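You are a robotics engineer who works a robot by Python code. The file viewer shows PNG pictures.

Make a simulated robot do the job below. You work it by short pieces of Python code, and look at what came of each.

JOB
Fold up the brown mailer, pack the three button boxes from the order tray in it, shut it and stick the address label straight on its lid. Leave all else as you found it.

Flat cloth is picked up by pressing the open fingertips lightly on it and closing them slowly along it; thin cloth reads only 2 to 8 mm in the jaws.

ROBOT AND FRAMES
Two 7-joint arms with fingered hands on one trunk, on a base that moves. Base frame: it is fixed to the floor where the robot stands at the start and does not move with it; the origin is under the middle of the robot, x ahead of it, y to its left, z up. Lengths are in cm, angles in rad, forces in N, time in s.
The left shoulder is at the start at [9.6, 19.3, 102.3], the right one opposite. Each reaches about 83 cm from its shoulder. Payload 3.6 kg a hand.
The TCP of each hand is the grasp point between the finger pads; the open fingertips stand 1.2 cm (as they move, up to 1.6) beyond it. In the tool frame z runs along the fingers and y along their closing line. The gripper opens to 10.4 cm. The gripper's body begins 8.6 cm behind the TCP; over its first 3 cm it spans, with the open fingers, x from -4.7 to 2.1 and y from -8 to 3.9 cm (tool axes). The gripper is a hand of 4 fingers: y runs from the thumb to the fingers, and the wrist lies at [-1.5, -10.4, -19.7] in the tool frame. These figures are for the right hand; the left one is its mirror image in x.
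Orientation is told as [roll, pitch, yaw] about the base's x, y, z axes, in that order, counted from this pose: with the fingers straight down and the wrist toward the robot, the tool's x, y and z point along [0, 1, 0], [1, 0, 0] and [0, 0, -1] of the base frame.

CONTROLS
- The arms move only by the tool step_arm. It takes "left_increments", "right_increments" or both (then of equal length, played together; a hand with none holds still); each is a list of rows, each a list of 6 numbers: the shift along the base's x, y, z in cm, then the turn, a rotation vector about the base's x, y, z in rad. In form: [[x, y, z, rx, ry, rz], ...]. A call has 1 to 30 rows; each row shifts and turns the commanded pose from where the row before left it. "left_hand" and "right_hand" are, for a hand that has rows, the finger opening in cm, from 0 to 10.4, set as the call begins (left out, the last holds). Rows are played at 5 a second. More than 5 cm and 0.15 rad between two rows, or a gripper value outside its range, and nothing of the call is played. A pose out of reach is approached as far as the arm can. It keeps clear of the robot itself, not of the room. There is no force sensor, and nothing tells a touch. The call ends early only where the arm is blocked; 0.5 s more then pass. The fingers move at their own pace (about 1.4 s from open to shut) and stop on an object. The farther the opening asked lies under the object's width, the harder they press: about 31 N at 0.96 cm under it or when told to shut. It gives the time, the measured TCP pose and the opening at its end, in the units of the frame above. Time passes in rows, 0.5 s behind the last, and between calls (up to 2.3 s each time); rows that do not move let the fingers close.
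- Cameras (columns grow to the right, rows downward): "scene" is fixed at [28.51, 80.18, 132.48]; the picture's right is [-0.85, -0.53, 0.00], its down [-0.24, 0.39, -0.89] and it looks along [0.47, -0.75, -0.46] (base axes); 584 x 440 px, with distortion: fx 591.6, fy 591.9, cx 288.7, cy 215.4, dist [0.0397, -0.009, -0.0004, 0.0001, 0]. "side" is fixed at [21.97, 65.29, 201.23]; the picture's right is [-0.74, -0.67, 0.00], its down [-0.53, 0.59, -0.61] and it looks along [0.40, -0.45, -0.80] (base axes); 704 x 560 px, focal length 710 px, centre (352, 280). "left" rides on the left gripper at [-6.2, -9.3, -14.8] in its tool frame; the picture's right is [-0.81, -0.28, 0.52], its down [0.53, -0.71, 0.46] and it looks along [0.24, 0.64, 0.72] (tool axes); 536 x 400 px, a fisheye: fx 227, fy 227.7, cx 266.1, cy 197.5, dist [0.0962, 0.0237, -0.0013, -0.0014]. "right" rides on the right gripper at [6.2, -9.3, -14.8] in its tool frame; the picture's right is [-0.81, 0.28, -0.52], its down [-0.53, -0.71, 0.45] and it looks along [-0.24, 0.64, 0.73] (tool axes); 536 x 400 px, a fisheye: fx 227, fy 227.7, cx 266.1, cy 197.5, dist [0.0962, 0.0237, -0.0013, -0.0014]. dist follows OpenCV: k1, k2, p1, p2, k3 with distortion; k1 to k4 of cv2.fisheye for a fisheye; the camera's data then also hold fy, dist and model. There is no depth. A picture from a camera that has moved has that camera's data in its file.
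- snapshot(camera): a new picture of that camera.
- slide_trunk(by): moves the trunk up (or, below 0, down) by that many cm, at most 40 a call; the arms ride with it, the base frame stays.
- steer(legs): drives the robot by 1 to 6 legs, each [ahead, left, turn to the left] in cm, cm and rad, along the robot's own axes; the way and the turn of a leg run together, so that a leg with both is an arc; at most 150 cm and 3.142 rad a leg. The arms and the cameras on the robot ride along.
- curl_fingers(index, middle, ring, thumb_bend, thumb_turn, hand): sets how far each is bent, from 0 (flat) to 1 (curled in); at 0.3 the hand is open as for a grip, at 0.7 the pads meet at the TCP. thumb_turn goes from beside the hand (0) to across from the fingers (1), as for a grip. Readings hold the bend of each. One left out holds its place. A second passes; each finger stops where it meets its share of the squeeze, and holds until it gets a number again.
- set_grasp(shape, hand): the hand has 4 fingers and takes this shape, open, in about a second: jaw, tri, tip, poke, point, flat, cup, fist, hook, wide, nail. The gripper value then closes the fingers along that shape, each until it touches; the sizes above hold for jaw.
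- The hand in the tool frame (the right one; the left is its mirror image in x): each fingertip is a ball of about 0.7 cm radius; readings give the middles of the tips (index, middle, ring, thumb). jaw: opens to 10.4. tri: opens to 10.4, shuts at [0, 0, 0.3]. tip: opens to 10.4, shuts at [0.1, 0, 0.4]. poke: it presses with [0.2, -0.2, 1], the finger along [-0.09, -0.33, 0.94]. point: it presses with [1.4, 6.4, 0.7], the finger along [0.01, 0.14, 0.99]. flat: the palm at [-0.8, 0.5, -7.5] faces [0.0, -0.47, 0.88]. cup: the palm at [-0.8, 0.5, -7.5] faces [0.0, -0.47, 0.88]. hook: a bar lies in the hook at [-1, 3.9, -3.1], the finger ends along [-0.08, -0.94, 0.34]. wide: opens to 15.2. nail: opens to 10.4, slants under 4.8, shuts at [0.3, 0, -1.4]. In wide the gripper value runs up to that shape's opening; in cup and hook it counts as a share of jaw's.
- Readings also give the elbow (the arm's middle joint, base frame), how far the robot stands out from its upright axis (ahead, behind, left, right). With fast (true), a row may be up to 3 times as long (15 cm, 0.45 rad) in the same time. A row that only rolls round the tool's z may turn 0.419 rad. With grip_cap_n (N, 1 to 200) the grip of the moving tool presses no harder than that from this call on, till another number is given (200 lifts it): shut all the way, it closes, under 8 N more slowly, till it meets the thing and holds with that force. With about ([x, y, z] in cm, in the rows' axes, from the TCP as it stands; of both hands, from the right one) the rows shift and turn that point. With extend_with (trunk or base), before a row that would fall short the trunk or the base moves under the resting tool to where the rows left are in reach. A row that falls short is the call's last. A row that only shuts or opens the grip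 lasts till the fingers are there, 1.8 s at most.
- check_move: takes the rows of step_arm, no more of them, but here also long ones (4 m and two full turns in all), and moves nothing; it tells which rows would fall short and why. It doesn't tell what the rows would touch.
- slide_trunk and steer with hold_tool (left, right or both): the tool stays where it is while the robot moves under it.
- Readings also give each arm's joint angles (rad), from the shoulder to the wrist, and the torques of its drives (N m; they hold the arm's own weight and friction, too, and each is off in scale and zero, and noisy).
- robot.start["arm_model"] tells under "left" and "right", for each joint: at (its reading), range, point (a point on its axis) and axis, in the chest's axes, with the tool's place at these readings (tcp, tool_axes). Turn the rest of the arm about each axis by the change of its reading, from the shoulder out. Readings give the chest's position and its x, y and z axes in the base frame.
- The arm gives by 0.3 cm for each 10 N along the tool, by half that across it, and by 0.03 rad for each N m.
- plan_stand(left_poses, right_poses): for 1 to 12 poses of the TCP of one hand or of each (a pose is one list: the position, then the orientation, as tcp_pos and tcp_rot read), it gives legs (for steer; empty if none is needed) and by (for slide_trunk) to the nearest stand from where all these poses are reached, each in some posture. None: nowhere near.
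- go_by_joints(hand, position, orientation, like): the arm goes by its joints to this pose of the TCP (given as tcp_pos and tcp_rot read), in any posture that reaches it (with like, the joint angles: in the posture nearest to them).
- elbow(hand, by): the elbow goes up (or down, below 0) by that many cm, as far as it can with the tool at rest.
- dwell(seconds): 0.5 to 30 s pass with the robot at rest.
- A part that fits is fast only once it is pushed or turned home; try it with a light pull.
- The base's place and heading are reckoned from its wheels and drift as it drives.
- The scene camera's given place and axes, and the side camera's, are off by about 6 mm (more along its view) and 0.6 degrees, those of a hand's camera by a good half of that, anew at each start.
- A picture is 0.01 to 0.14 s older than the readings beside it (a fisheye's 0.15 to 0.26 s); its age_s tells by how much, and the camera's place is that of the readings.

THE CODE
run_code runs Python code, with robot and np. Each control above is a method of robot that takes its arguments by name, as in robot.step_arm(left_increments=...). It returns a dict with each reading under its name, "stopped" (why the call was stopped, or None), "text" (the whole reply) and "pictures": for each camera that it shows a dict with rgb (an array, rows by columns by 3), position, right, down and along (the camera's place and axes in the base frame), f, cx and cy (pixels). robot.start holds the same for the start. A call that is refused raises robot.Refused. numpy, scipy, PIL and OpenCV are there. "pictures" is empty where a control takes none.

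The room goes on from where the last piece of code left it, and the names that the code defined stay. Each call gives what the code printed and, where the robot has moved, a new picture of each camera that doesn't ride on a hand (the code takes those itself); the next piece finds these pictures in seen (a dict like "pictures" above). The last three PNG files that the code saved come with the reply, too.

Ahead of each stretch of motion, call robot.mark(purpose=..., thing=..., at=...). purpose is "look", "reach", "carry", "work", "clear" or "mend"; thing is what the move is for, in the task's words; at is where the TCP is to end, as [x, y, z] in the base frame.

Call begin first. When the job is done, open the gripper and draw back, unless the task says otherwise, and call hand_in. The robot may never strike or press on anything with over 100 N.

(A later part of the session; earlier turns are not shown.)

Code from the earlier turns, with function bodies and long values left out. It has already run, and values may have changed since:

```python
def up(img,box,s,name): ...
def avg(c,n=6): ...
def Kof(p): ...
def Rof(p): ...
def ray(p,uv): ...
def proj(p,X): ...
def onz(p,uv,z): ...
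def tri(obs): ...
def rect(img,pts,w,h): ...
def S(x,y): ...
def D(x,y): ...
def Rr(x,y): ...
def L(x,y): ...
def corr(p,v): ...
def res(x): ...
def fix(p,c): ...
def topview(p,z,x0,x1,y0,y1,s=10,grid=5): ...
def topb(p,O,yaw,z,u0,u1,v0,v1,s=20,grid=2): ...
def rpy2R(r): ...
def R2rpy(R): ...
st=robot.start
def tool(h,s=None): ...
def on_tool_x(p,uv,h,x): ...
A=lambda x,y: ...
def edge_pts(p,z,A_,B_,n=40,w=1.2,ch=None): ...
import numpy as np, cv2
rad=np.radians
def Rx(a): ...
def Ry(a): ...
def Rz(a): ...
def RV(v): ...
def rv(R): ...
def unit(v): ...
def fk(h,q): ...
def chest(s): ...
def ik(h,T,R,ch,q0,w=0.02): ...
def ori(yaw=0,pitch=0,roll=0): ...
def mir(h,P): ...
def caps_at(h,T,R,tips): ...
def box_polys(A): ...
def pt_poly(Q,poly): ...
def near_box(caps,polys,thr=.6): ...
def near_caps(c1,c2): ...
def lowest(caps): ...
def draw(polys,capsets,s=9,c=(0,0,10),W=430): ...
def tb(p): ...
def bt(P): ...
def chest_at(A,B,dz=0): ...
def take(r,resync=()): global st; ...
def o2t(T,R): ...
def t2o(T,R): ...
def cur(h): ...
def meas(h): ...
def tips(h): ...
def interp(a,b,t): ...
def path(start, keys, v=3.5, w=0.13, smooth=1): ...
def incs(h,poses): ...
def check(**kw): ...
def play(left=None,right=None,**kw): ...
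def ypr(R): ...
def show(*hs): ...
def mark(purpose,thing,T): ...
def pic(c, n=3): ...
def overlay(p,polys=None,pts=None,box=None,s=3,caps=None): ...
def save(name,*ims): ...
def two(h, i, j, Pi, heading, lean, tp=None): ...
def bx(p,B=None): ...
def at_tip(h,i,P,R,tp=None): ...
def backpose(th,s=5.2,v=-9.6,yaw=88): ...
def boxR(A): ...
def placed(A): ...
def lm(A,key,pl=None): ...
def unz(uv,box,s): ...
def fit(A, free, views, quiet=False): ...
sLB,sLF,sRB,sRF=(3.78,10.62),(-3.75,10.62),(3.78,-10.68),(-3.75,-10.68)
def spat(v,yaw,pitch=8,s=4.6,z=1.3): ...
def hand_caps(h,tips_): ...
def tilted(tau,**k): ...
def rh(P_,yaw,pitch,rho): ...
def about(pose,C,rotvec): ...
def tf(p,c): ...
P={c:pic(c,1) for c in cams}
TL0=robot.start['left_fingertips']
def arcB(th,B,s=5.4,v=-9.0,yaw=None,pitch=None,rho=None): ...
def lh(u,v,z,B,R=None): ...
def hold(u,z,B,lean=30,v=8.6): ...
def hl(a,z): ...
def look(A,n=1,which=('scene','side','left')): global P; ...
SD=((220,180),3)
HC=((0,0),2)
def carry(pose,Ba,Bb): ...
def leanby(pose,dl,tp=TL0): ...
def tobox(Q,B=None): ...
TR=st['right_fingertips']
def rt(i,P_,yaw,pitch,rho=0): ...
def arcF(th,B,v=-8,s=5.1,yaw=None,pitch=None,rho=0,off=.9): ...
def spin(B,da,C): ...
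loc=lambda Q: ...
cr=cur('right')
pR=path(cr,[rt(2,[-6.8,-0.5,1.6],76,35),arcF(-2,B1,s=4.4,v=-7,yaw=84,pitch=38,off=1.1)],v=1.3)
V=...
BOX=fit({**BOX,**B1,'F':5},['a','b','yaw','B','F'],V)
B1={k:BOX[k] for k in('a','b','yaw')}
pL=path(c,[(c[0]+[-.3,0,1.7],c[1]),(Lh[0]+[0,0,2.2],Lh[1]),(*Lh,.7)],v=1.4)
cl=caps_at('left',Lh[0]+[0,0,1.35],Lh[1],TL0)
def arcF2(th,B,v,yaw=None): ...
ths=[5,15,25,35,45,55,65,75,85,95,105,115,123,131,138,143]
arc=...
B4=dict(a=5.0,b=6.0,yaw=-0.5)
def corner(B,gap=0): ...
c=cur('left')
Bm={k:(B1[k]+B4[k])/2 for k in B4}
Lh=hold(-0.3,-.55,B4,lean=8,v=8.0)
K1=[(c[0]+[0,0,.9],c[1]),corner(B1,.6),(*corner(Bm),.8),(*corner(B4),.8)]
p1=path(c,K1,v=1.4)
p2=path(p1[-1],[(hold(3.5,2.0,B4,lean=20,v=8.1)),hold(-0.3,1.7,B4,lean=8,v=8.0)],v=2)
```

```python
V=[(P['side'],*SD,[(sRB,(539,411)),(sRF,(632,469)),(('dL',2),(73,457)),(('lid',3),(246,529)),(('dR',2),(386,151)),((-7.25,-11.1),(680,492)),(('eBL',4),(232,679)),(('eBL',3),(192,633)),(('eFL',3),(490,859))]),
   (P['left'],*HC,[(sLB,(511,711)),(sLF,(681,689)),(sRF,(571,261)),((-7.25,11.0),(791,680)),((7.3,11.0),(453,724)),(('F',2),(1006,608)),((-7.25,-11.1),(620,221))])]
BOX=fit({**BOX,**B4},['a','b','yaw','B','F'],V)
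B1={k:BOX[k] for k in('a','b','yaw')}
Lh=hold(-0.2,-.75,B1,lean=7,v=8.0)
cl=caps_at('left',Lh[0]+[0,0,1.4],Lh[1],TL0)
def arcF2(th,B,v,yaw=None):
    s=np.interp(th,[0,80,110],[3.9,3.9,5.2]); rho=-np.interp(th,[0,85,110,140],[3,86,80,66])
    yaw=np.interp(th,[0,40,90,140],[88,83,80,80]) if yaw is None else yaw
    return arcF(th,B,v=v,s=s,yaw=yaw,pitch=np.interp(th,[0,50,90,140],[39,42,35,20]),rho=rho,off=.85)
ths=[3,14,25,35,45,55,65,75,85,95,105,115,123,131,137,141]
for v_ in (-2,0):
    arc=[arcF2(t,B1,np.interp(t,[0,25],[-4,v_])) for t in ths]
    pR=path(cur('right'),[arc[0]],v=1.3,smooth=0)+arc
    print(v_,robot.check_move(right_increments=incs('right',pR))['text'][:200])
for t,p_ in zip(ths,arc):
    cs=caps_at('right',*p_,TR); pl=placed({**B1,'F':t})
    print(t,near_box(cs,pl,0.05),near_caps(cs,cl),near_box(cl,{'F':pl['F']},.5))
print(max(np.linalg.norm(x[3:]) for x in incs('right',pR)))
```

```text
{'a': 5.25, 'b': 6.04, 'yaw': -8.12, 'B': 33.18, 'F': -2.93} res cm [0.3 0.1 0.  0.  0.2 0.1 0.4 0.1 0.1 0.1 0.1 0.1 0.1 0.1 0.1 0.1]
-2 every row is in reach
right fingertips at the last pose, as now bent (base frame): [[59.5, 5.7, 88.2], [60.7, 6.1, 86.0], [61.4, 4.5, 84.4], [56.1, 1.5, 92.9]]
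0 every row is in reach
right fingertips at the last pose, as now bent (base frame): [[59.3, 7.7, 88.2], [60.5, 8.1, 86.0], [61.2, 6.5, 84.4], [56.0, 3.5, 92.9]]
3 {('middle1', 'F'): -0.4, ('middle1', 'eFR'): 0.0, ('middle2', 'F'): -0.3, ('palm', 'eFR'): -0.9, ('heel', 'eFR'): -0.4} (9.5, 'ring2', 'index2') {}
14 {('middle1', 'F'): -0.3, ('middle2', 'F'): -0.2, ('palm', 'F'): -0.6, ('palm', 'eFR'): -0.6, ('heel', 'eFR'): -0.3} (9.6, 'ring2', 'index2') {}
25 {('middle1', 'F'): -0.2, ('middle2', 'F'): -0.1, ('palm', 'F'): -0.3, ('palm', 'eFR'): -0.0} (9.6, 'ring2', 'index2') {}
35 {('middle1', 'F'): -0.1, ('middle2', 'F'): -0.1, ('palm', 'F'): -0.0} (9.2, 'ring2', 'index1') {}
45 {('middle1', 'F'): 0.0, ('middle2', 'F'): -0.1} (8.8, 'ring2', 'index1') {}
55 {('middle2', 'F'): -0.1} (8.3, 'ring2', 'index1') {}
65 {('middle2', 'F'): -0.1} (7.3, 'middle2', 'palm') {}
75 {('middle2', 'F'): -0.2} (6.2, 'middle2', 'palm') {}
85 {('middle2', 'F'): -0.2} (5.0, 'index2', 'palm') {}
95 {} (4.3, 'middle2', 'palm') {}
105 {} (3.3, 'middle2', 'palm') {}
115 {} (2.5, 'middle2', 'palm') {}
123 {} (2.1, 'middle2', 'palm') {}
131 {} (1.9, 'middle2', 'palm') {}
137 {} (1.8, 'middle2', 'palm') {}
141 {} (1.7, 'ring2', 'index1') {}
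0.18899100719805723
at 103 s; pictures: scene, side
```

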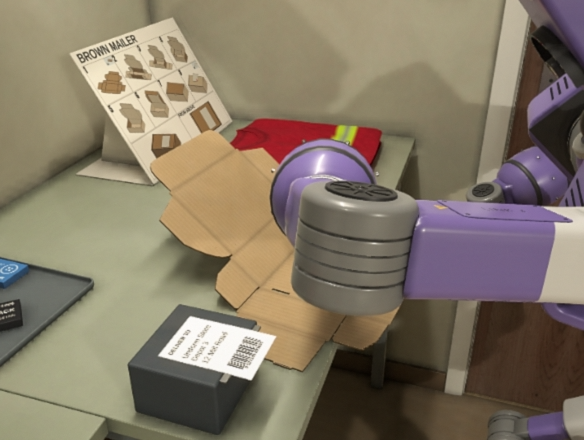

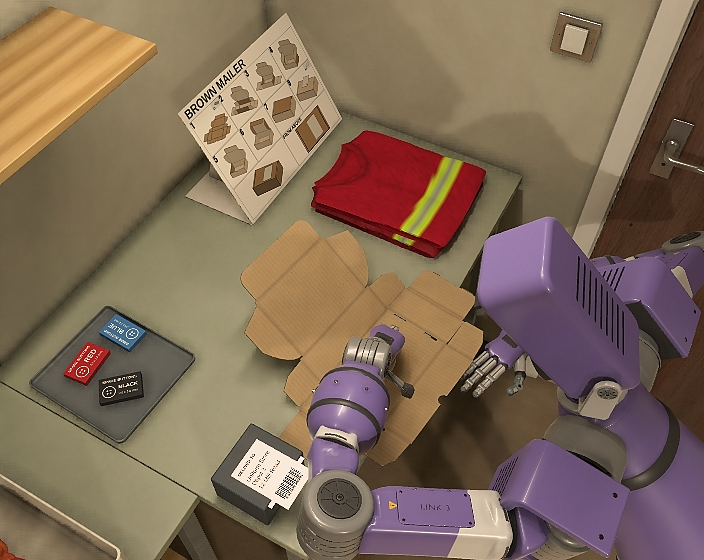

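```python
cr=cur('right'); a0=arcF2(0,B1,-4); 
pR0=path(cr,[(cr[0]+[.4,.3,-1.4],cr[1]),(a0[0]+[0,0,-1.4],a0[1])],v=1.5)
pL=path(cur('left'),[(Lh[0]+[0,0,1.7],Lh[1]),(*Lh,.6)],v=1.0,smooth=0)
mark('reach','base and front wall of the brown mailer',Lh[0])
r=play(left=pL,right=pR0); show('left')
arc=[arcF2(t,B1,np.interp(t,[0,30],[-4,0])) for t in (3,14,25,35,45,55,65,75,85,95)]
pR=path(cur('right'),arc,v=1.5,w=.145,smooth=0)
mark('work','front wall of the brown mailer: fold it up',pR[-1][0])
r=play(right=pR); show()
look({**BOX,'F':95},which=('side','left'))
```

```text
left tcp [5.69 7.91 0.87] ypr [-94.7   1.7   7.3] err [ 0.1  -0.22  1.31] [-1.  -0.3  0.1] open 10.02 jaw [0.31, 0.31, 0.3, 0.27, 0.97]
   tips [[4.67, 2.03, 0.65], [6.34, 2.08, 0.86], [7.96, 1.69, 1.39], [6.28, 14.11, 0.6]] tool [[-0.58, 5.93, 0.32], [1.09, 5.75, 0.32], [2.79, 6.02, 0.01], [0.06, -6.24, 0.1]]
   q [-0.794, 2.525, 1.309, 1.901, 1.845, -0.703, -0.545] tq [6.39, 1.33, -0.43, -0.08, -0.78, -0.69, -0.17] elbow [-5. 45. 26.]
left tcp [5.9  8.06 0.95] ypr [-94.5   1.5   7.6] err [ 0.31 -0.07  1.39] [-0.8 -0.6  0.2] open 9.36 jaw [0.31, 0.3, 0.3, 0.38, 0.97]
   tips [[4.9, 2.19, 0.71], [6.64, 1.95, 0.86], [8.19, 1.86, 1.47], [6.46, 14.02, 0.74]] tool [[-0.58, 5.93, 0.32], [1.17, 6.03, 0.41], [2.79, 6.02, 0.01], [0.08, -5.99, 0.07]]
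   q [-0.782, 2.527, 1.307, 1.901, 1.841, -0.709, -0.536] tq [4.63, 2.4, -0.39, 0.97, -0.04, -0.56, -0.07] elbow [-5. 45. 26.]
right tcp [-12.4    4.31   7.67] ypr [33.6 -0.2 81.9] err [-0.38  0.24 -0.04] [0.1 0.2 0.1] open 5.78 fingers [0.01, 0.01, 0.04, 1.0, 0.18]
   tips [[-3.23, 7.76, 9.01], [-2.52, 8.54, 6.9], [-3.68, 7.66, 4.48], [-6.75, 3.12, 13.41]] tool [[1.04, 9.54, -2.38], [-1.01, 10.57, -1.83], [-3.42, 9.12, -1.58], [5.11, 4.02, -4.89]]
   q [0.583, 1.253, -0.375, 2.381, 2.489, -0.639, -0.005] tq [6.76, 6.79, 4.83, 3.85, 0.71, 0.8, -0.3] elbow [-31. -38.  12.]
at 111 s; pictures: scene, side, a.png, b.png
```

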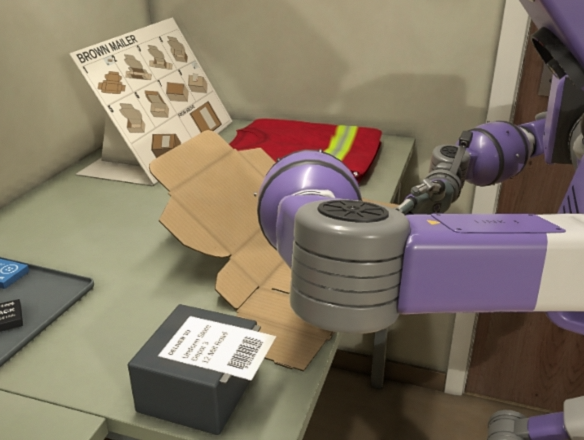

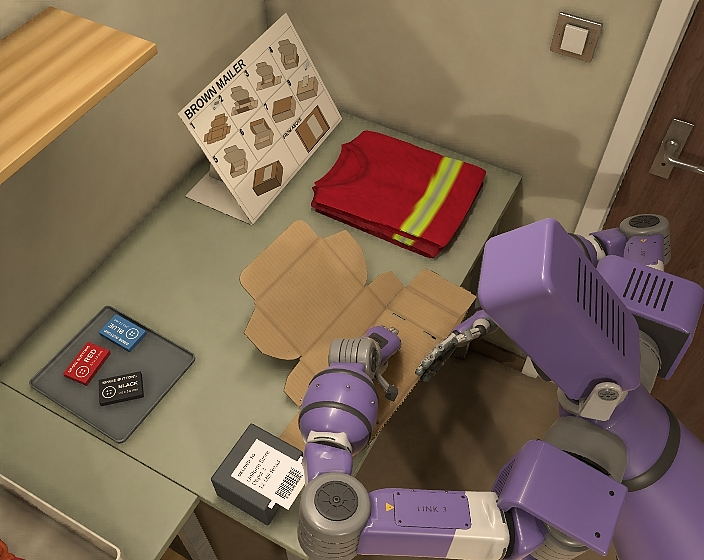

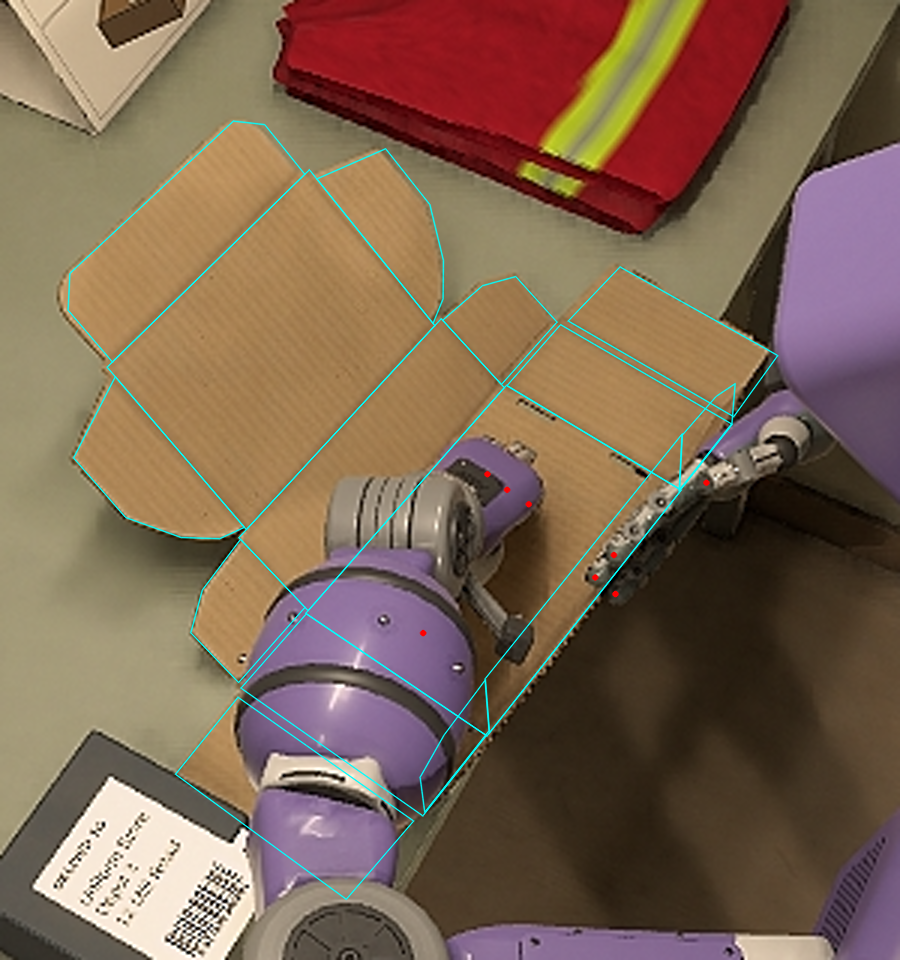

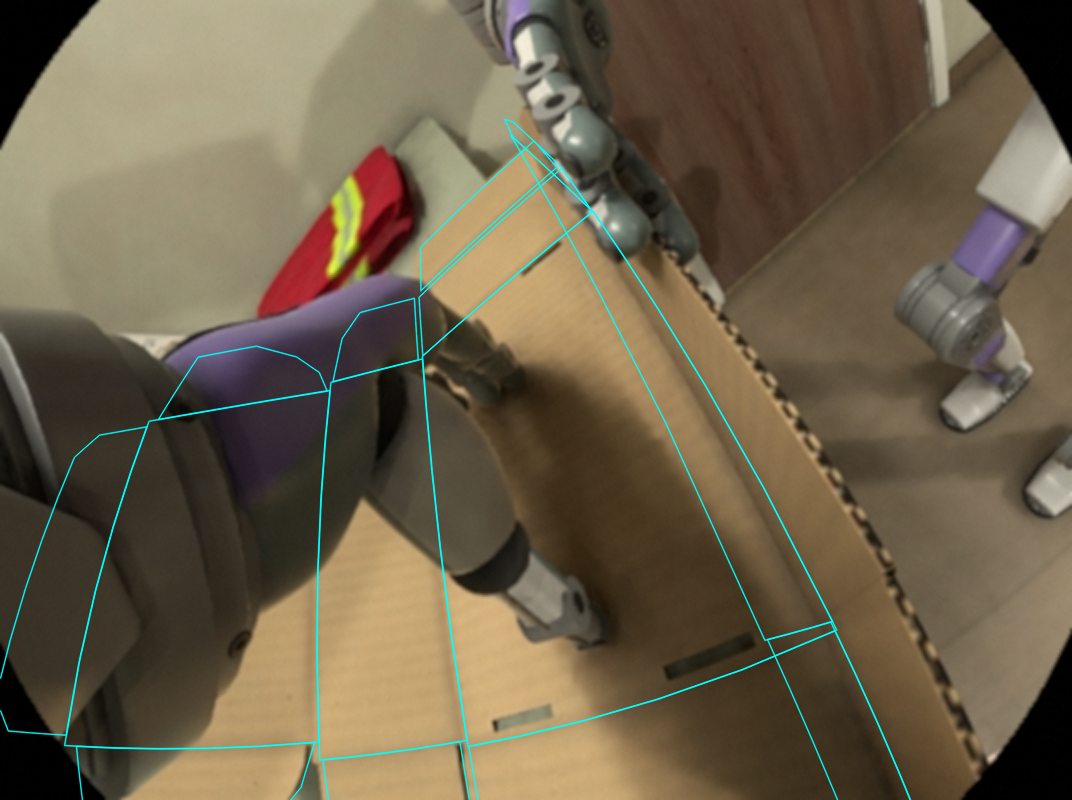

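```python
B1b={**B1,'a':B1['a']+.25}
def arcF3(th,B,lag):
    return arcF(th,B,v=0,s=np.interp(th,[75,100],[4.4,5.0]),yaw=80,pitch=np.interp(th,[75,140],[34,20]),rho=-np.interp(th,[75,105,140],[84,76,58]),off=.85-lag)
arc=[arcF3(t,B1b,1.35) for t in (85,95,105,115,124,132,138)]
cl=caps_at('left',*meas('left'),st['left_fingertips'])
print([near_caps(caps_at('right',*p_,TR),cl) for p_ in arc])
pR=path(cur('right'),arc,v=1.2,w=.145,smooth=0); check(right=pR)
mark('work','front wall of the brown mailer: fold it past upright',pR[-1][0])
r=play(right=pR); show()
look({**BOX,**B1b,'F':138},which=('side','left','right'))
```

```text
[(3.8, 'middle2', 'palm'), (3.1, 'middle2', 'palm'), (2.4, 'middle2', 'palm'), (2.1, 'middle2', 'palm'), (2.0, 'index2', 'palm'), (1.6, 'ring2', 'index1'), (1.4, 'ring2', 'index1')]
right every row is in reach
right fingertips at the last pose, as now bent (base frame): [[59.7, 7.8, 86.9], [61.0, 8.2, 85.0], [61.1, 6.5, 82.8], [56.0, 3.5, 91.3]]
left tcp [5.95 8.1  1.06] ypr [-94.5   1.5   7.6] err [ 0.36 -0.03  1.5 ] [-0.8 -0.6  0.3] open 9.32 jaw [0.31, 0.3, 0.3, 0.38, 0.97]
   tips [[4.96, 2.22, 0.82], [6.68, 2.08, 1.02], [8.24, 1.9, 1.58], [6.48, 14.13, 0.87]] tool [[-0.58, 5.93, 0.32], [1.16, 5.95, 0.35], [2.79, 6.02, 0.01], [0.05, -6.05, 0.04]]
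   q [-0.785, 2.525, 1.309, 1.902, 1.841, -0.705, -0.538] tq [5.56, 2.42, -0.28, 1.31, -0.14, -0.85, 0.0] elbow [-5. 45. 26.]
right tcp [-8.04  3.32  3.97] ypr [39.8  4.  54.6] err [-0.38  0.11  0.13] [ 0.2 -0.4  0.4] open 5.79 fingers [0.01, 0.01, 0.05, 1.0, 0.19]
   tips [[0.01, 8.29, 6.85], [1.37, 8.47, 4.94], [0.9, 6.97, 3.43], [-4.68, 4.79, 11.23]] tool [[1.04, 9.54, -2.38], [-1.01, 10.57, -1.83], [-2.65, 9.15, -1.7], [5.11, 4.02, -4.89]]
   q [0.998, 1.196, -0.581, 2.314, 1.995, -0.791, 0.195] tq [7.06, 5.93, 3.99, 1.01, -0.39, 1.16, 0.16] elbow [-26. -37.  11.]
at 117 s; pictures: scene, side, a.png, b.png, c.png
```

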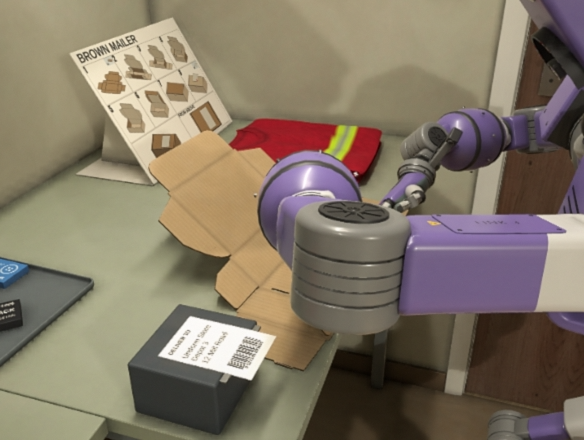

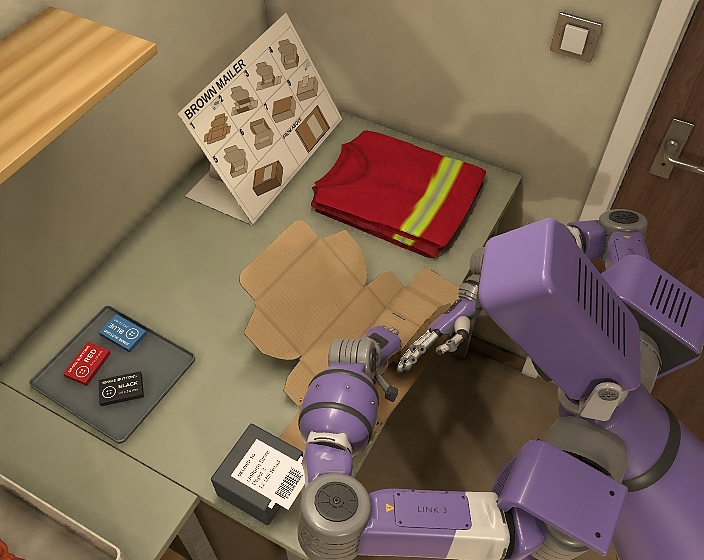

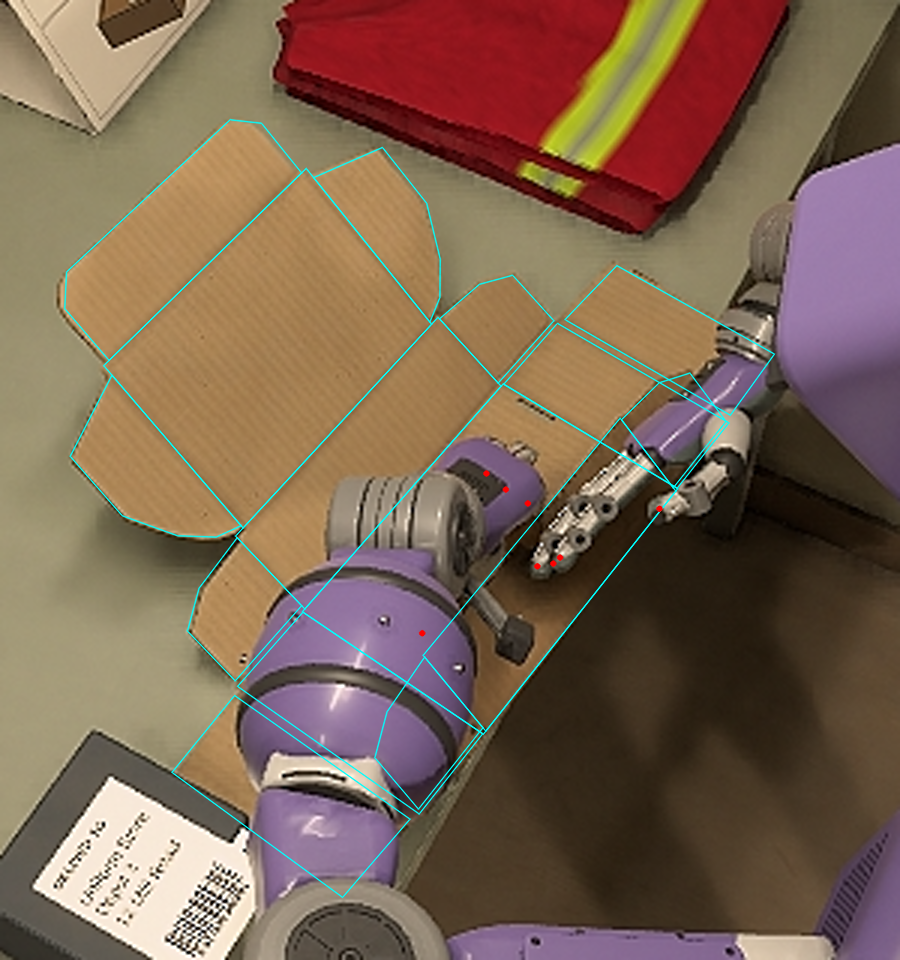

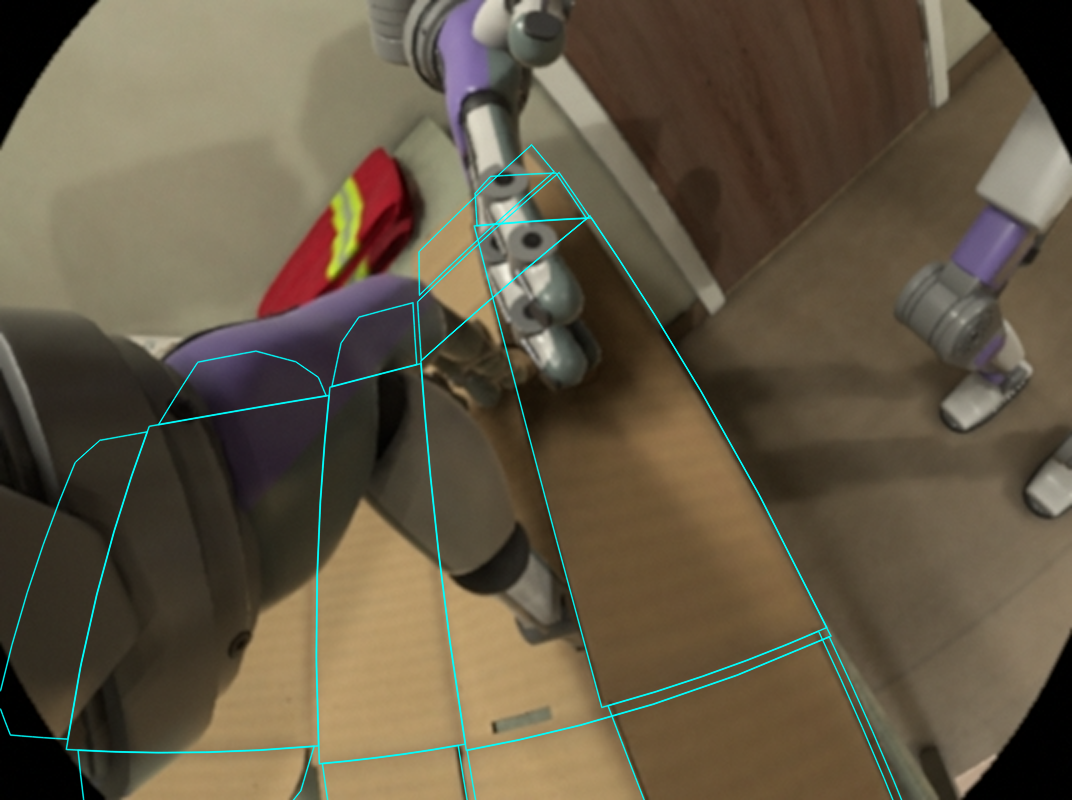

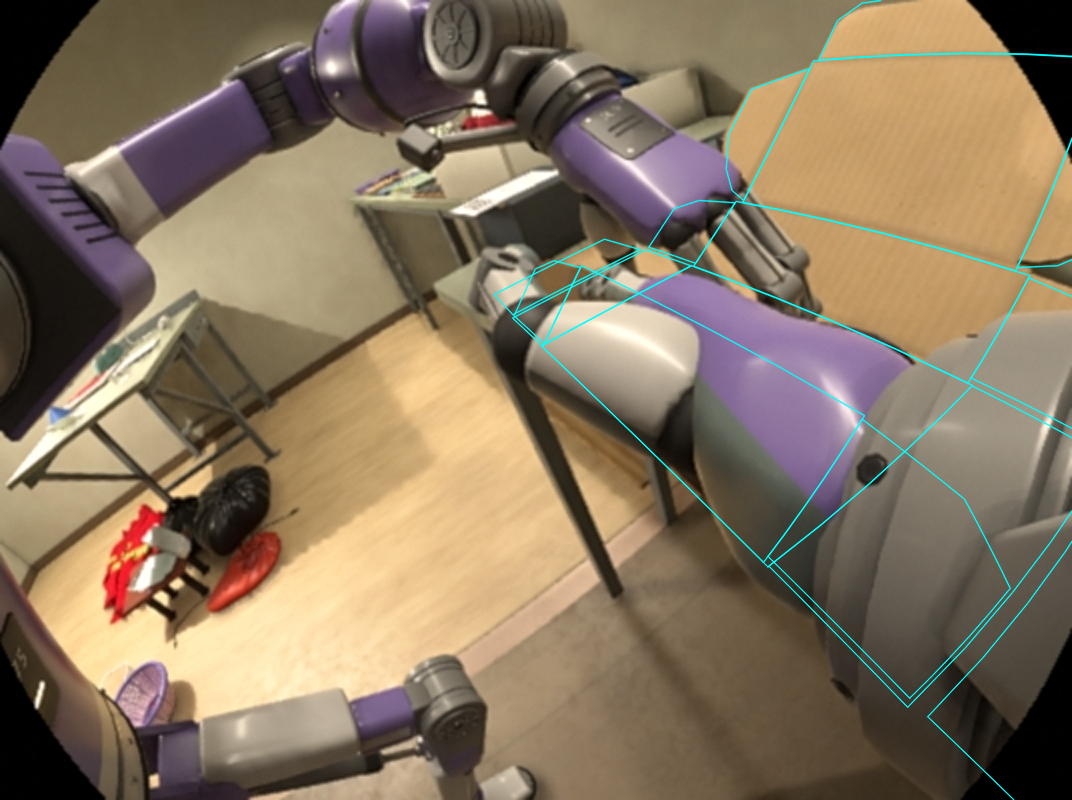

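```python
KR=[arcF(t,B1b,v=v_,s=5.0,yaw=80,pitch=p_,rho=-r_,off=o_) for t,v_,p_,r_,o_ in [(125,-.5,21,58,.6),(105,-2,23,54,.9),(85,-4,25,48,.9),(62,-7,27,40,1.0)]]
pR=path(cur('right'),KR,v=1.5); check(right=pR)
mark('clear','front wall of the brown mailer',pR[-1][0])
r=play(right=pR); show('right')
look({**BOX,**B1b,'F':85},which=('side','left'))
```

```text
right every row is in reach
right fingertips at the last pose, as now bent (base frame): [[51.9, -0.3, 87.0], [53.7, 0.4, 85.6], [54.3, -0.9, 84.0], [47.4, -5.3, 89.6]]
right tcp [-15.44  -3.46   1.41] ypr [47.  17.9 41. ] err [-0.22  0.07 -0.01] [-0.5 -0.2 -0.1] open 5.79 fingers [0.01, 0.01, 0.02, 1.0, 0.19]
   tips [[-9.2, 2.09, 6.7], [-7.29, 2.39, 5.34], [-6.31, 0.73, 3.86], [-14.78, -1.8, 9.35]] tool [[1.04, 9.54, -2.38], [-1.01, 10.57, -1.83], [-3.22, 9.59, -2.11], [5.11, 4.02, -4.89]]
   q [0.977, 1.775, -0.979, 2.464, 2.882, -0.515, -1.216] tq [3.0, 7.25, 2.91, 3.06, 0.25, -0.3, 0.01] elbow [-33. -40.  27.]
at 123 s; pictures: scene, side, a.png, b.png
```

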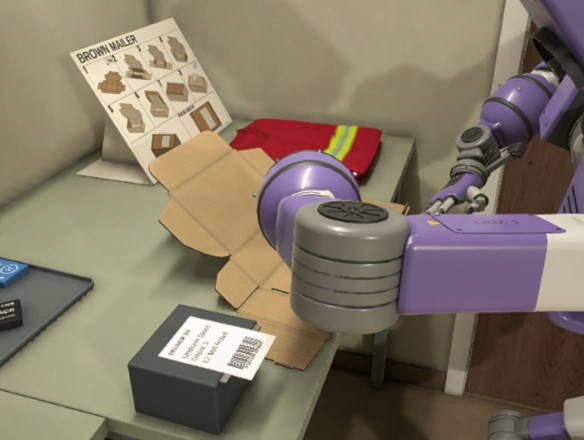

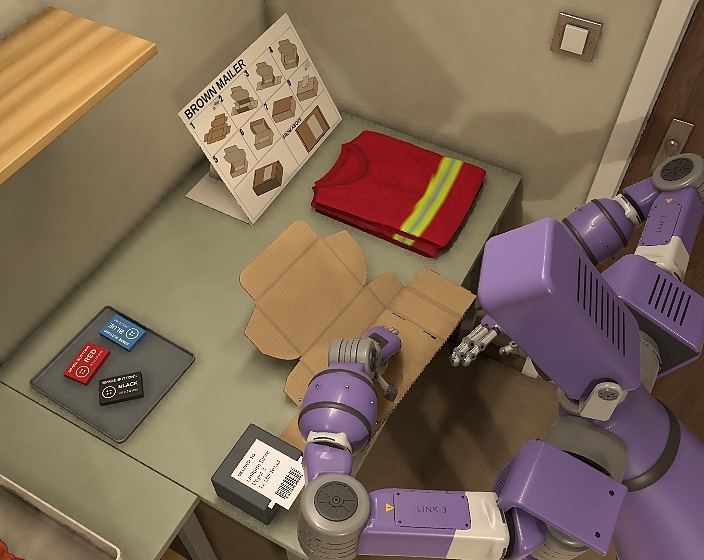

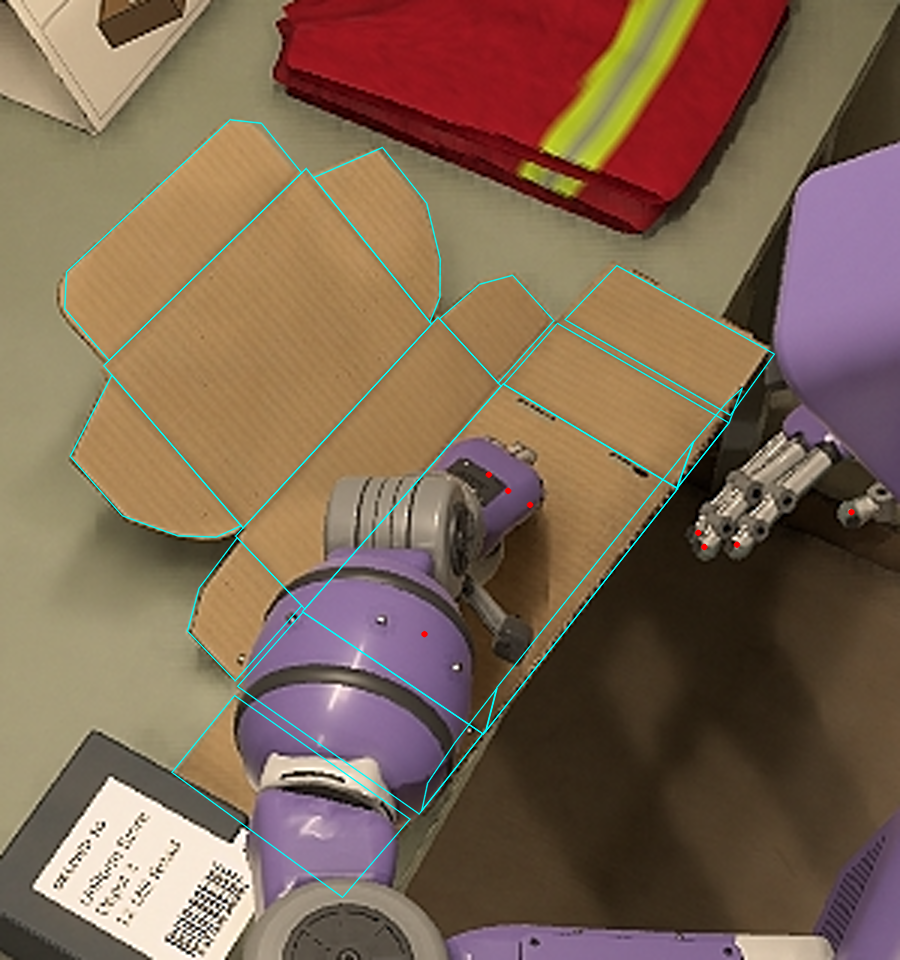

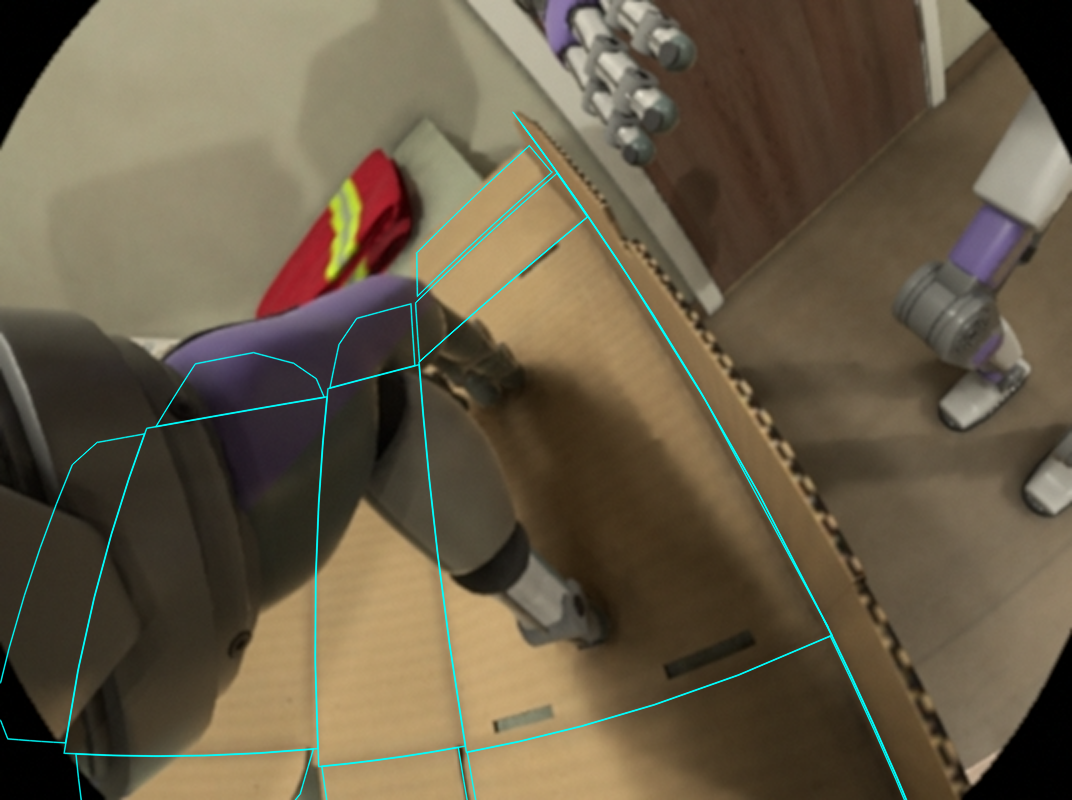

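```python
V=[(P['side'],*SD,[(sRB,(537,409)),(sRF,(628,465)),(('dL',2),(70,457)),(('lid',3),(243,528)),(('dR',2),(382,149)),(('eBL',3),(189,632))]),
   (P['left'],*HC,[(sLB,(523,718)),(sLF,(710,655)),(sRF,(540,260)),((7.3,11.0),(460,747)),(('F',2),(857,581))])]
BOX=fit({**BOX,**B1b,'F':78},['a','b','yaw','B','F'],V)
save('a.png',overlay(P['left'],placed(BOX),None,None,2))
print(st['stands out'],st['robot x, y, heading'])
```

```text
{'a': 5.59, 'b': 5.88, 'yaw': -7.51, 'B': 33.93, 'F': 78.79} res cm [0.1 0.1 0.1 0.1 0.3 0.1 0.1 0.1 0.1 0.1 0.1]
[53.5, 29.2, 41.8, 57.3] [18.14, 0.35, 0.224]
at 123 s; pictures: a.png
```

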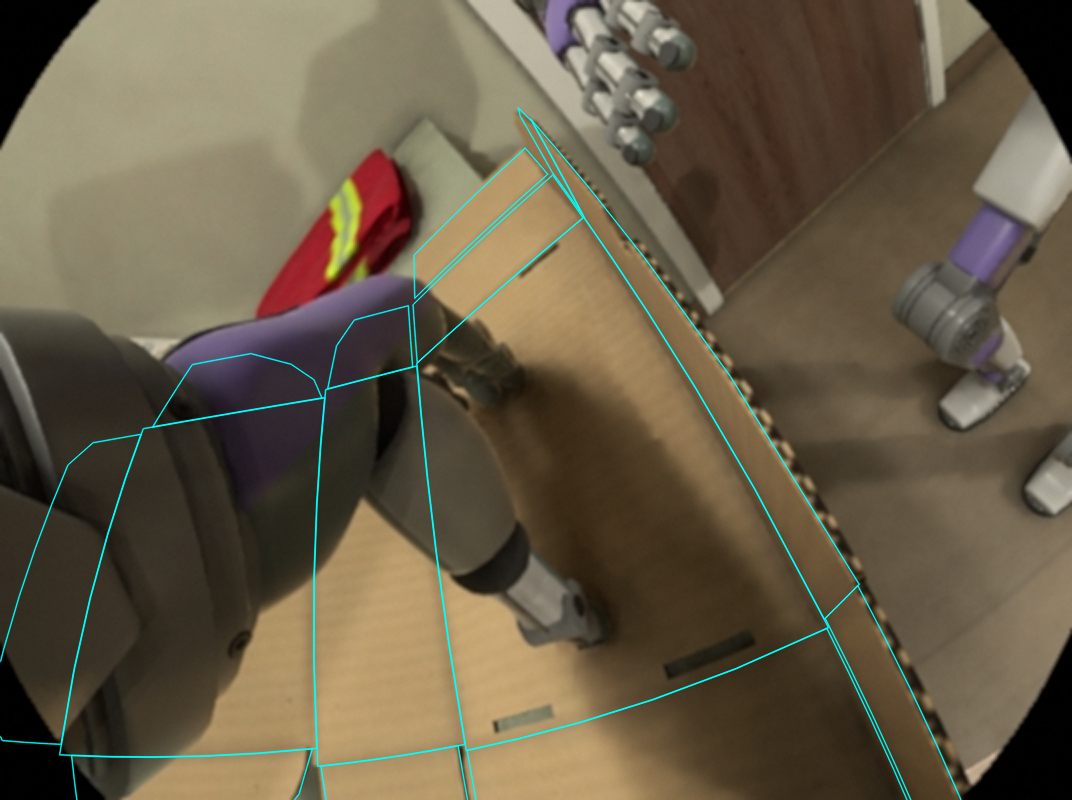

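```python
B1={k:BOX[k] for k in('a','b','yaw')}
cl=caps_at('left',*meas('left'),st['left_fingertips'])
for t in (144,148,151): print(t,near_box(cl,{'F':placed({**B1,'F':t})['F']},1))
def arcF4(th,B,v,lag):
    return arcF(th,B,v=v,s=5.0,yaw=80,pitch=np.interp(th,[62,150],[27,18]),rho=-np.interp(th,[62,105,150],[42,60,52]),off=.85-lag)
arc=[arcF4(t,B1,v_,l_) for t,v_,l_ in [(78,-5,0),(95,-3,.4),(112,-1.5,.8),(127,-1,1.1),(138,-1,1.35),(144,-1,1.4),(148,-1,1.4)]]
print([near_caps(caps_at('right',*p_,TR),cl) for p_ in arc[-3:]])
pR=path(cur('right'),arc,v=1.9,w=.145,smooth=0); check(right=pR)
mark('work','front wall of the brown mailer: crease it so it stands upright',pR[-1][0])
r=play(right=pR); show()
look({**BOX,'F':148},which=('left','side'))
```

```text
144 {('index1', 'F'): 0.2, ('index2', 'F'): 0.3, ('thumb2', 'F'): 0.3}
148 {('index1', 'F'): 0.2, ('index2', 'F'): 0.1, ('thumb2', 'F'): 0.1}
151 {('index1', 'F'): 0.4, ('index2', 'F'): -0.0, ('thumb2', 'F'): -0.0}
[(1.1, 'ring2', 'index1'), (0.9, 'ring2', 'index2'), (0.8, 'ring2', 'index2')]
right every row is in reach
right fingertips at the last pose, as now bent (base frame): [[59.9, 6.7, 85.8], [61.4, 7.1, 84.0], [62.4, 5.6, 82.4], [56.0, 2.3, 90.0]]
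left tcp [5.82 8.03 0.96] ypr [-94.8   1.5   7.7] err [ 0.23 -0.1   1.4 ] [-0.8 -0.7 -0. ] open 9.26 jaw [0.31, 0.3, 0.3, 0.38, 0.97]
   tips [[4.79, 2.16, 0.72], [6.52, 2.0, 0.93], [8.07, 1.81, 1.48], [6.32, 14.06, 0.76]] tool [[-0.58, 5.93, 0.32], [1.16, 5.95, 0.35], [2.79, 6.02, 0.01], [-0.02, -6.05, 0.04]]
   q [-0.785, 2.525, 1.311, 1.899, 1.847, -0.71, -0.548] tq [5.43, 2.93, -0.41, 0.88, 0.12, -0.57, 0.17] elbow [-5. 45. 26.]
right tcp [-7.37  1.71  2.8 ] ypr [43.3  6.2 47.3] err [-0.27  0.21  0.43] [ 0.4 -1.6  0.5] open 5.75 fingers [0.01, 0.01, 0.05, 1.0, 0.16]
   tips [[0.06, 7.27, 6.2], [1.63, 7.4, 4.45], [1.15, 5.89, 3.61], [-4.83, 3.86, 10.26]] tool [[1.04, 9.54, -2.38], [-1.01, 10.57, -1.83], [-2.03, 9.1, -1.93], [5.07, 4.11, -4.91]]
   q [1.155, 1.274, -0.75, 2.292, 2.037, -0.763, 0.037] tq [5.67, 5.93, 2.87, -0.25, -0.79, 1.3, 0.35] elbow [-25. -38.  14.]
at 130 s; pictures: scene, side, a.png, b.png
```

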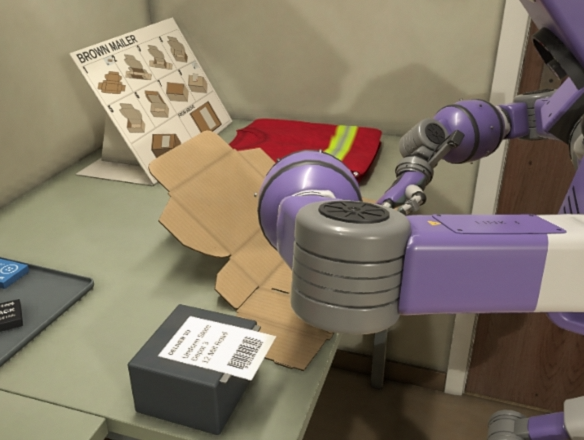

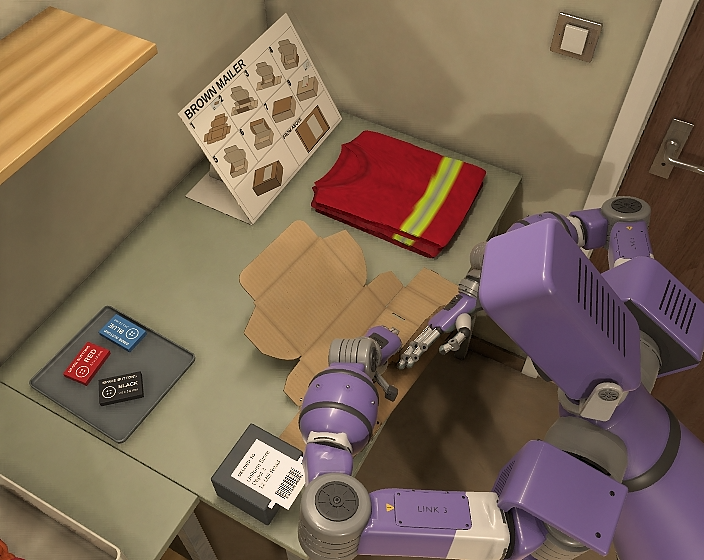

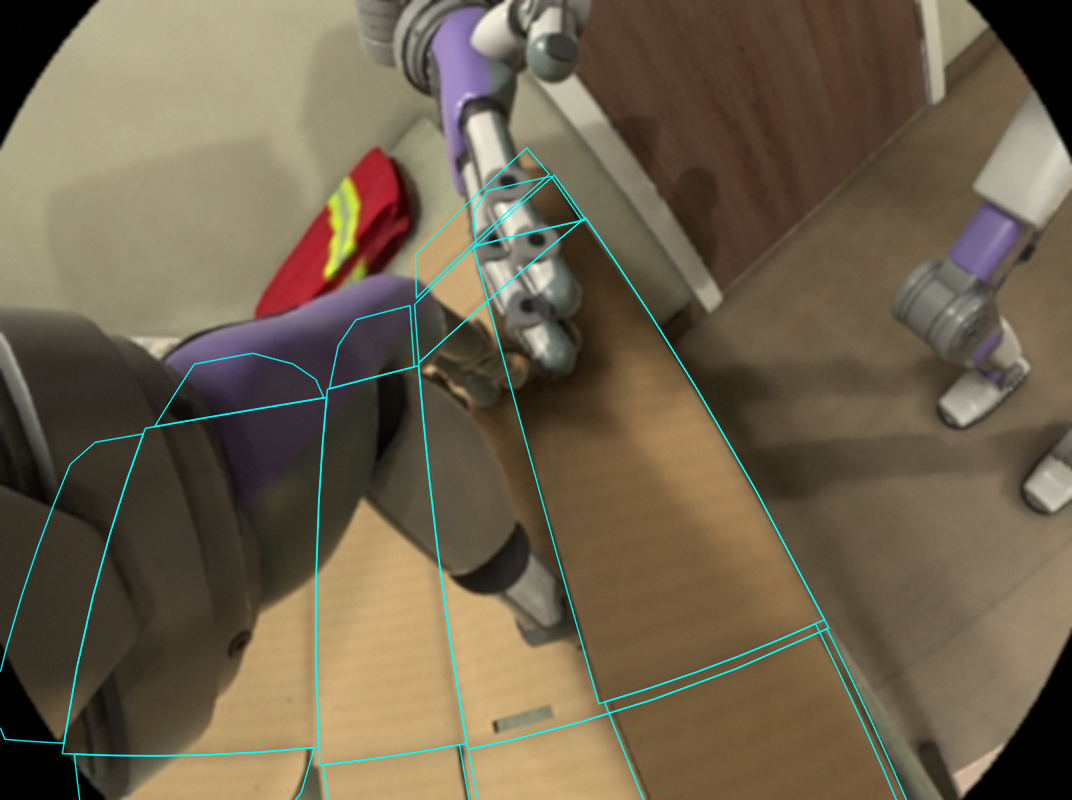

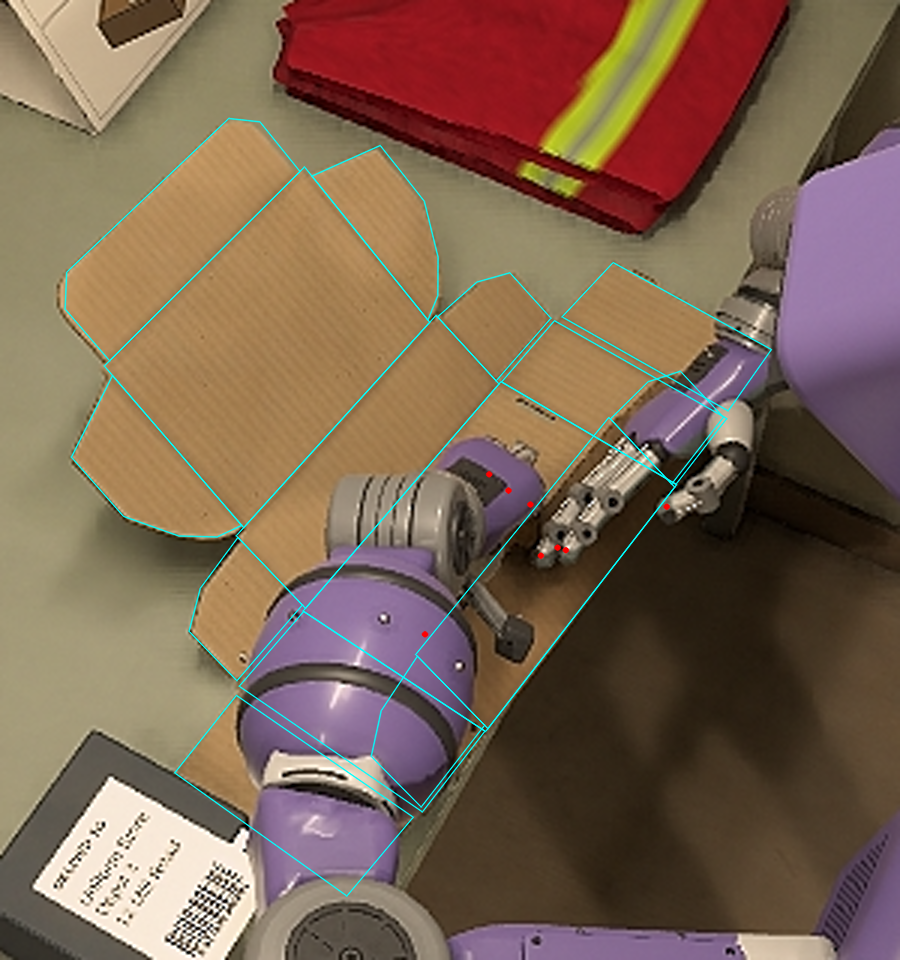

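```python
def earpt(k,sv,Wd,ph,r_,s_,off):
    sg=-1 if k=='F' else 1; U,V_,Z=np.eye(3); w=rad(Wd); p=rad(ph)
    e=sg*U*np.cos(w)+Z*np.sin(w); n=-sg*U*np.sin(w)+Z*np.cos(w)
    f=sv*V_*np.cos(p)+n*np.sin(p); m=-sv*V_*np.sin(p)+n*np.cos(p)
    return sg*7.15*U+sv*10.95*V_+e*s_+f*r_-m*off+[0,0,.12]
def earFR(ph,B,off=None,W0=80):
    off=np.interp(ph,[0,60,140],[.85,.55,.45]) if off is None else off
    Wd=W0+8*np.cos(rad(ph))*min(1,max(ph,0)/45)
    return rt(1,bx(earpt('F',-1,Wd,ph,4.9,3.5,off),B),np.interp(ph,[0,90,140],[74,84,92])+B['yaw'],22,-78)
rel=[arcF4(t,B1,v_,l_) for t,v_,l_ in [(130,-1.5,.2),(108,-4,-.1),(88,-8,-.3)]]
e0=earFR(-8,B1,1.4)
pA=path(cur('right'),rel+[e0],v=1.9)
phs=[0,14,28,42,56,70,84,98,111,123,133,140]
arc=[earFR(p_,B1) for p_ in phs]
check(right=pA+arc)
for ph,p_ in zip(phs,arc):
    cs=caps_at('right',*p_,TR); print(ph,lowest(cs),near_box(cs,placed({**BOX,'F':80+8*np.cos(rad(ph))*min(1,ph/45),'eFR':ph}),.3),near_caps(cs,cl))
for p_ in pA[-7:]: print(near_box(caps_at('right',*p_,TR),placed({**BOX,'F':80}),.3))
```

```text
right every row is in reach
right fingertips at the last pose, as now bent (base frame): [[60.5, -1.7, 87.0], [61.1, -1.2, 84.8], [60.8, -2.5, 83.9], [58.9, -6.5, 92.2]]
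0 (0.84, 'ring2') {('middle2', 'eFR'): 0.1} (13.5, 'middle2', 'index2')
14 (1.07, 'ring2') {('middle2', 'eFR'): 0.1} (12.7, 'middle2', 'middle1')
28 (1.19, 'ring2') {('middle2', 'eFR'): -0.0} (11.7, 'middle2', 'middle1')
42 (1.25, 'ring2') {('middle2', 'eFR'): -0.1} (10.6, 'middle2', 'middle1')
56 (1.39, 'ring2') {('middle2', 'eFR'): -0.1} (9.4, 'middle2', 'middle1')
70 (1.57, 'ring2') {('middle2', 'eFR'): -0.2} (8.3, 'middle2', 'middle1')
84 (1.76, 'ring2') {('index2', 'eFR'): 0.3, ('middle2', 'eFR'): -0.2} (7.1, 'middle2', 'middle1')
98 (1.92, 'ring2') {('index2', 'eFR'): 0.2, ('middle2', 'eFR'): -0.2} (6.0, 'middle2', 'middle1')
111 (2.01, 'ring2') {('index2', 'eFR'): 0.1, ('middle2', 'eFR'): -0.2} (5.3, 'middle2', 'middle1')
123 (2.01, 'ring2') {('index2', 'eFR'): 0.1, ('middle2', 'eFR'): -0.3} (4.9, 'middle2', 'middle1')
133 (1.95, 'ring2') {('index2', 'eFR'): 0.1, ('middle2', 'eFR'): -0.3} (4.9, 'middle2', 'middle1')
140 (1.87, 'ring2') {('index2', 'eFR'): 0.0, ('middle2', 'eFR'): -0.3} (4.8, 'middle2', 'index2')
{('middle2', 'F'): -0.2, ('ring1', 'F'): -0.4, ('ring1', 'eFR'): -0.4, ('ring2', 'F'): -0.7, ('ring2', 'eFR'): -0.2}
{('middle2', 'F'): 0.3, ('ring1', 'eFR'): 0.2, ('ring2', 'F'): -0.4, ('ring2', 'eFR'): 0.0}
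{('ring2', 'F'): 0.0, ('ring2', 'eFR'): 0.1}
{}
{}
{}
{}
at 132 s; pictures: scene, side
```

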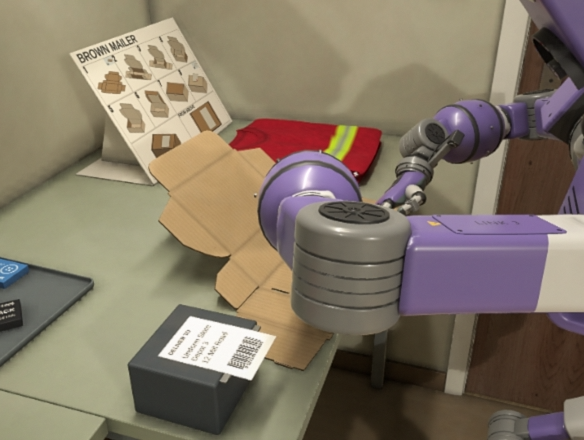

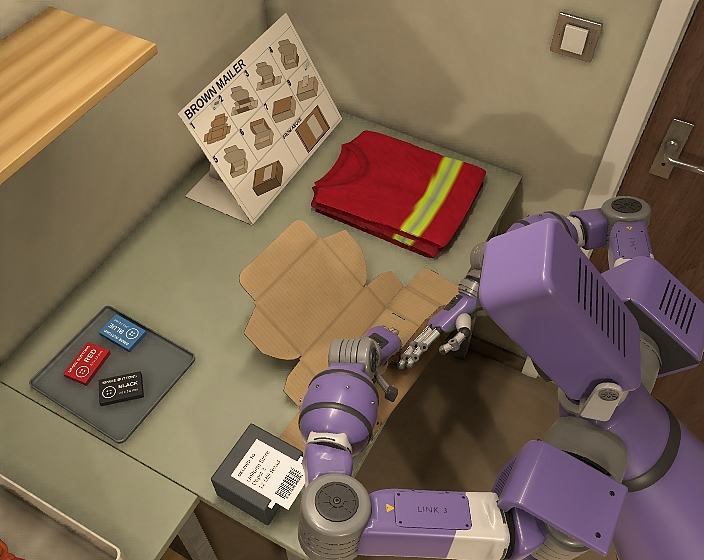

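```python
rel=[arcF4(t,B1,v_,l_) for t,v_,l_ in [(130,-1.5,.2),(105,-3.5,-.1),(78,-8,-.3)]]
pA=path(cur('right'),rel+[e0],v=1.9)
mark('reach','front right ear of the brown mailer',e0[0])
r=play(right=pA); show('right')
look({**BOX,'F':80},which=('left','side'))
```

```text
right tcp [-16.64 -11.44   4.6 ] ypr [28.8 -5.4 70.2] err [-0.23  0.02 -0.06] [ 0.  -0.4  0.2] open 5.78 fingers [0.01, 0.01, 0.02, 1.0, 0.19]
   tips [[-7.26, -8.45, 5.48], [-6.45, -8.2, 3.28], [-7.01, -9.67, 1.46], [-11.27, -11.72, 10.75]] tool [[1.04, 9.54, -2.38], [-1.01, 10.57, -1.83], [-3.17, 9.55, -2.13], [5.2, 3.98, -4.88]]
   q [1.709, 1.915, -1.665, 2.243, 2.861, -0.955, -0.571] tq [1.53, 3.76, 3.43, 2.4, 0.54, -0.33, -0.05] elbow [-40. -40.  26.]
at 138 s; pictures: scene, side, a.png, b.png
```

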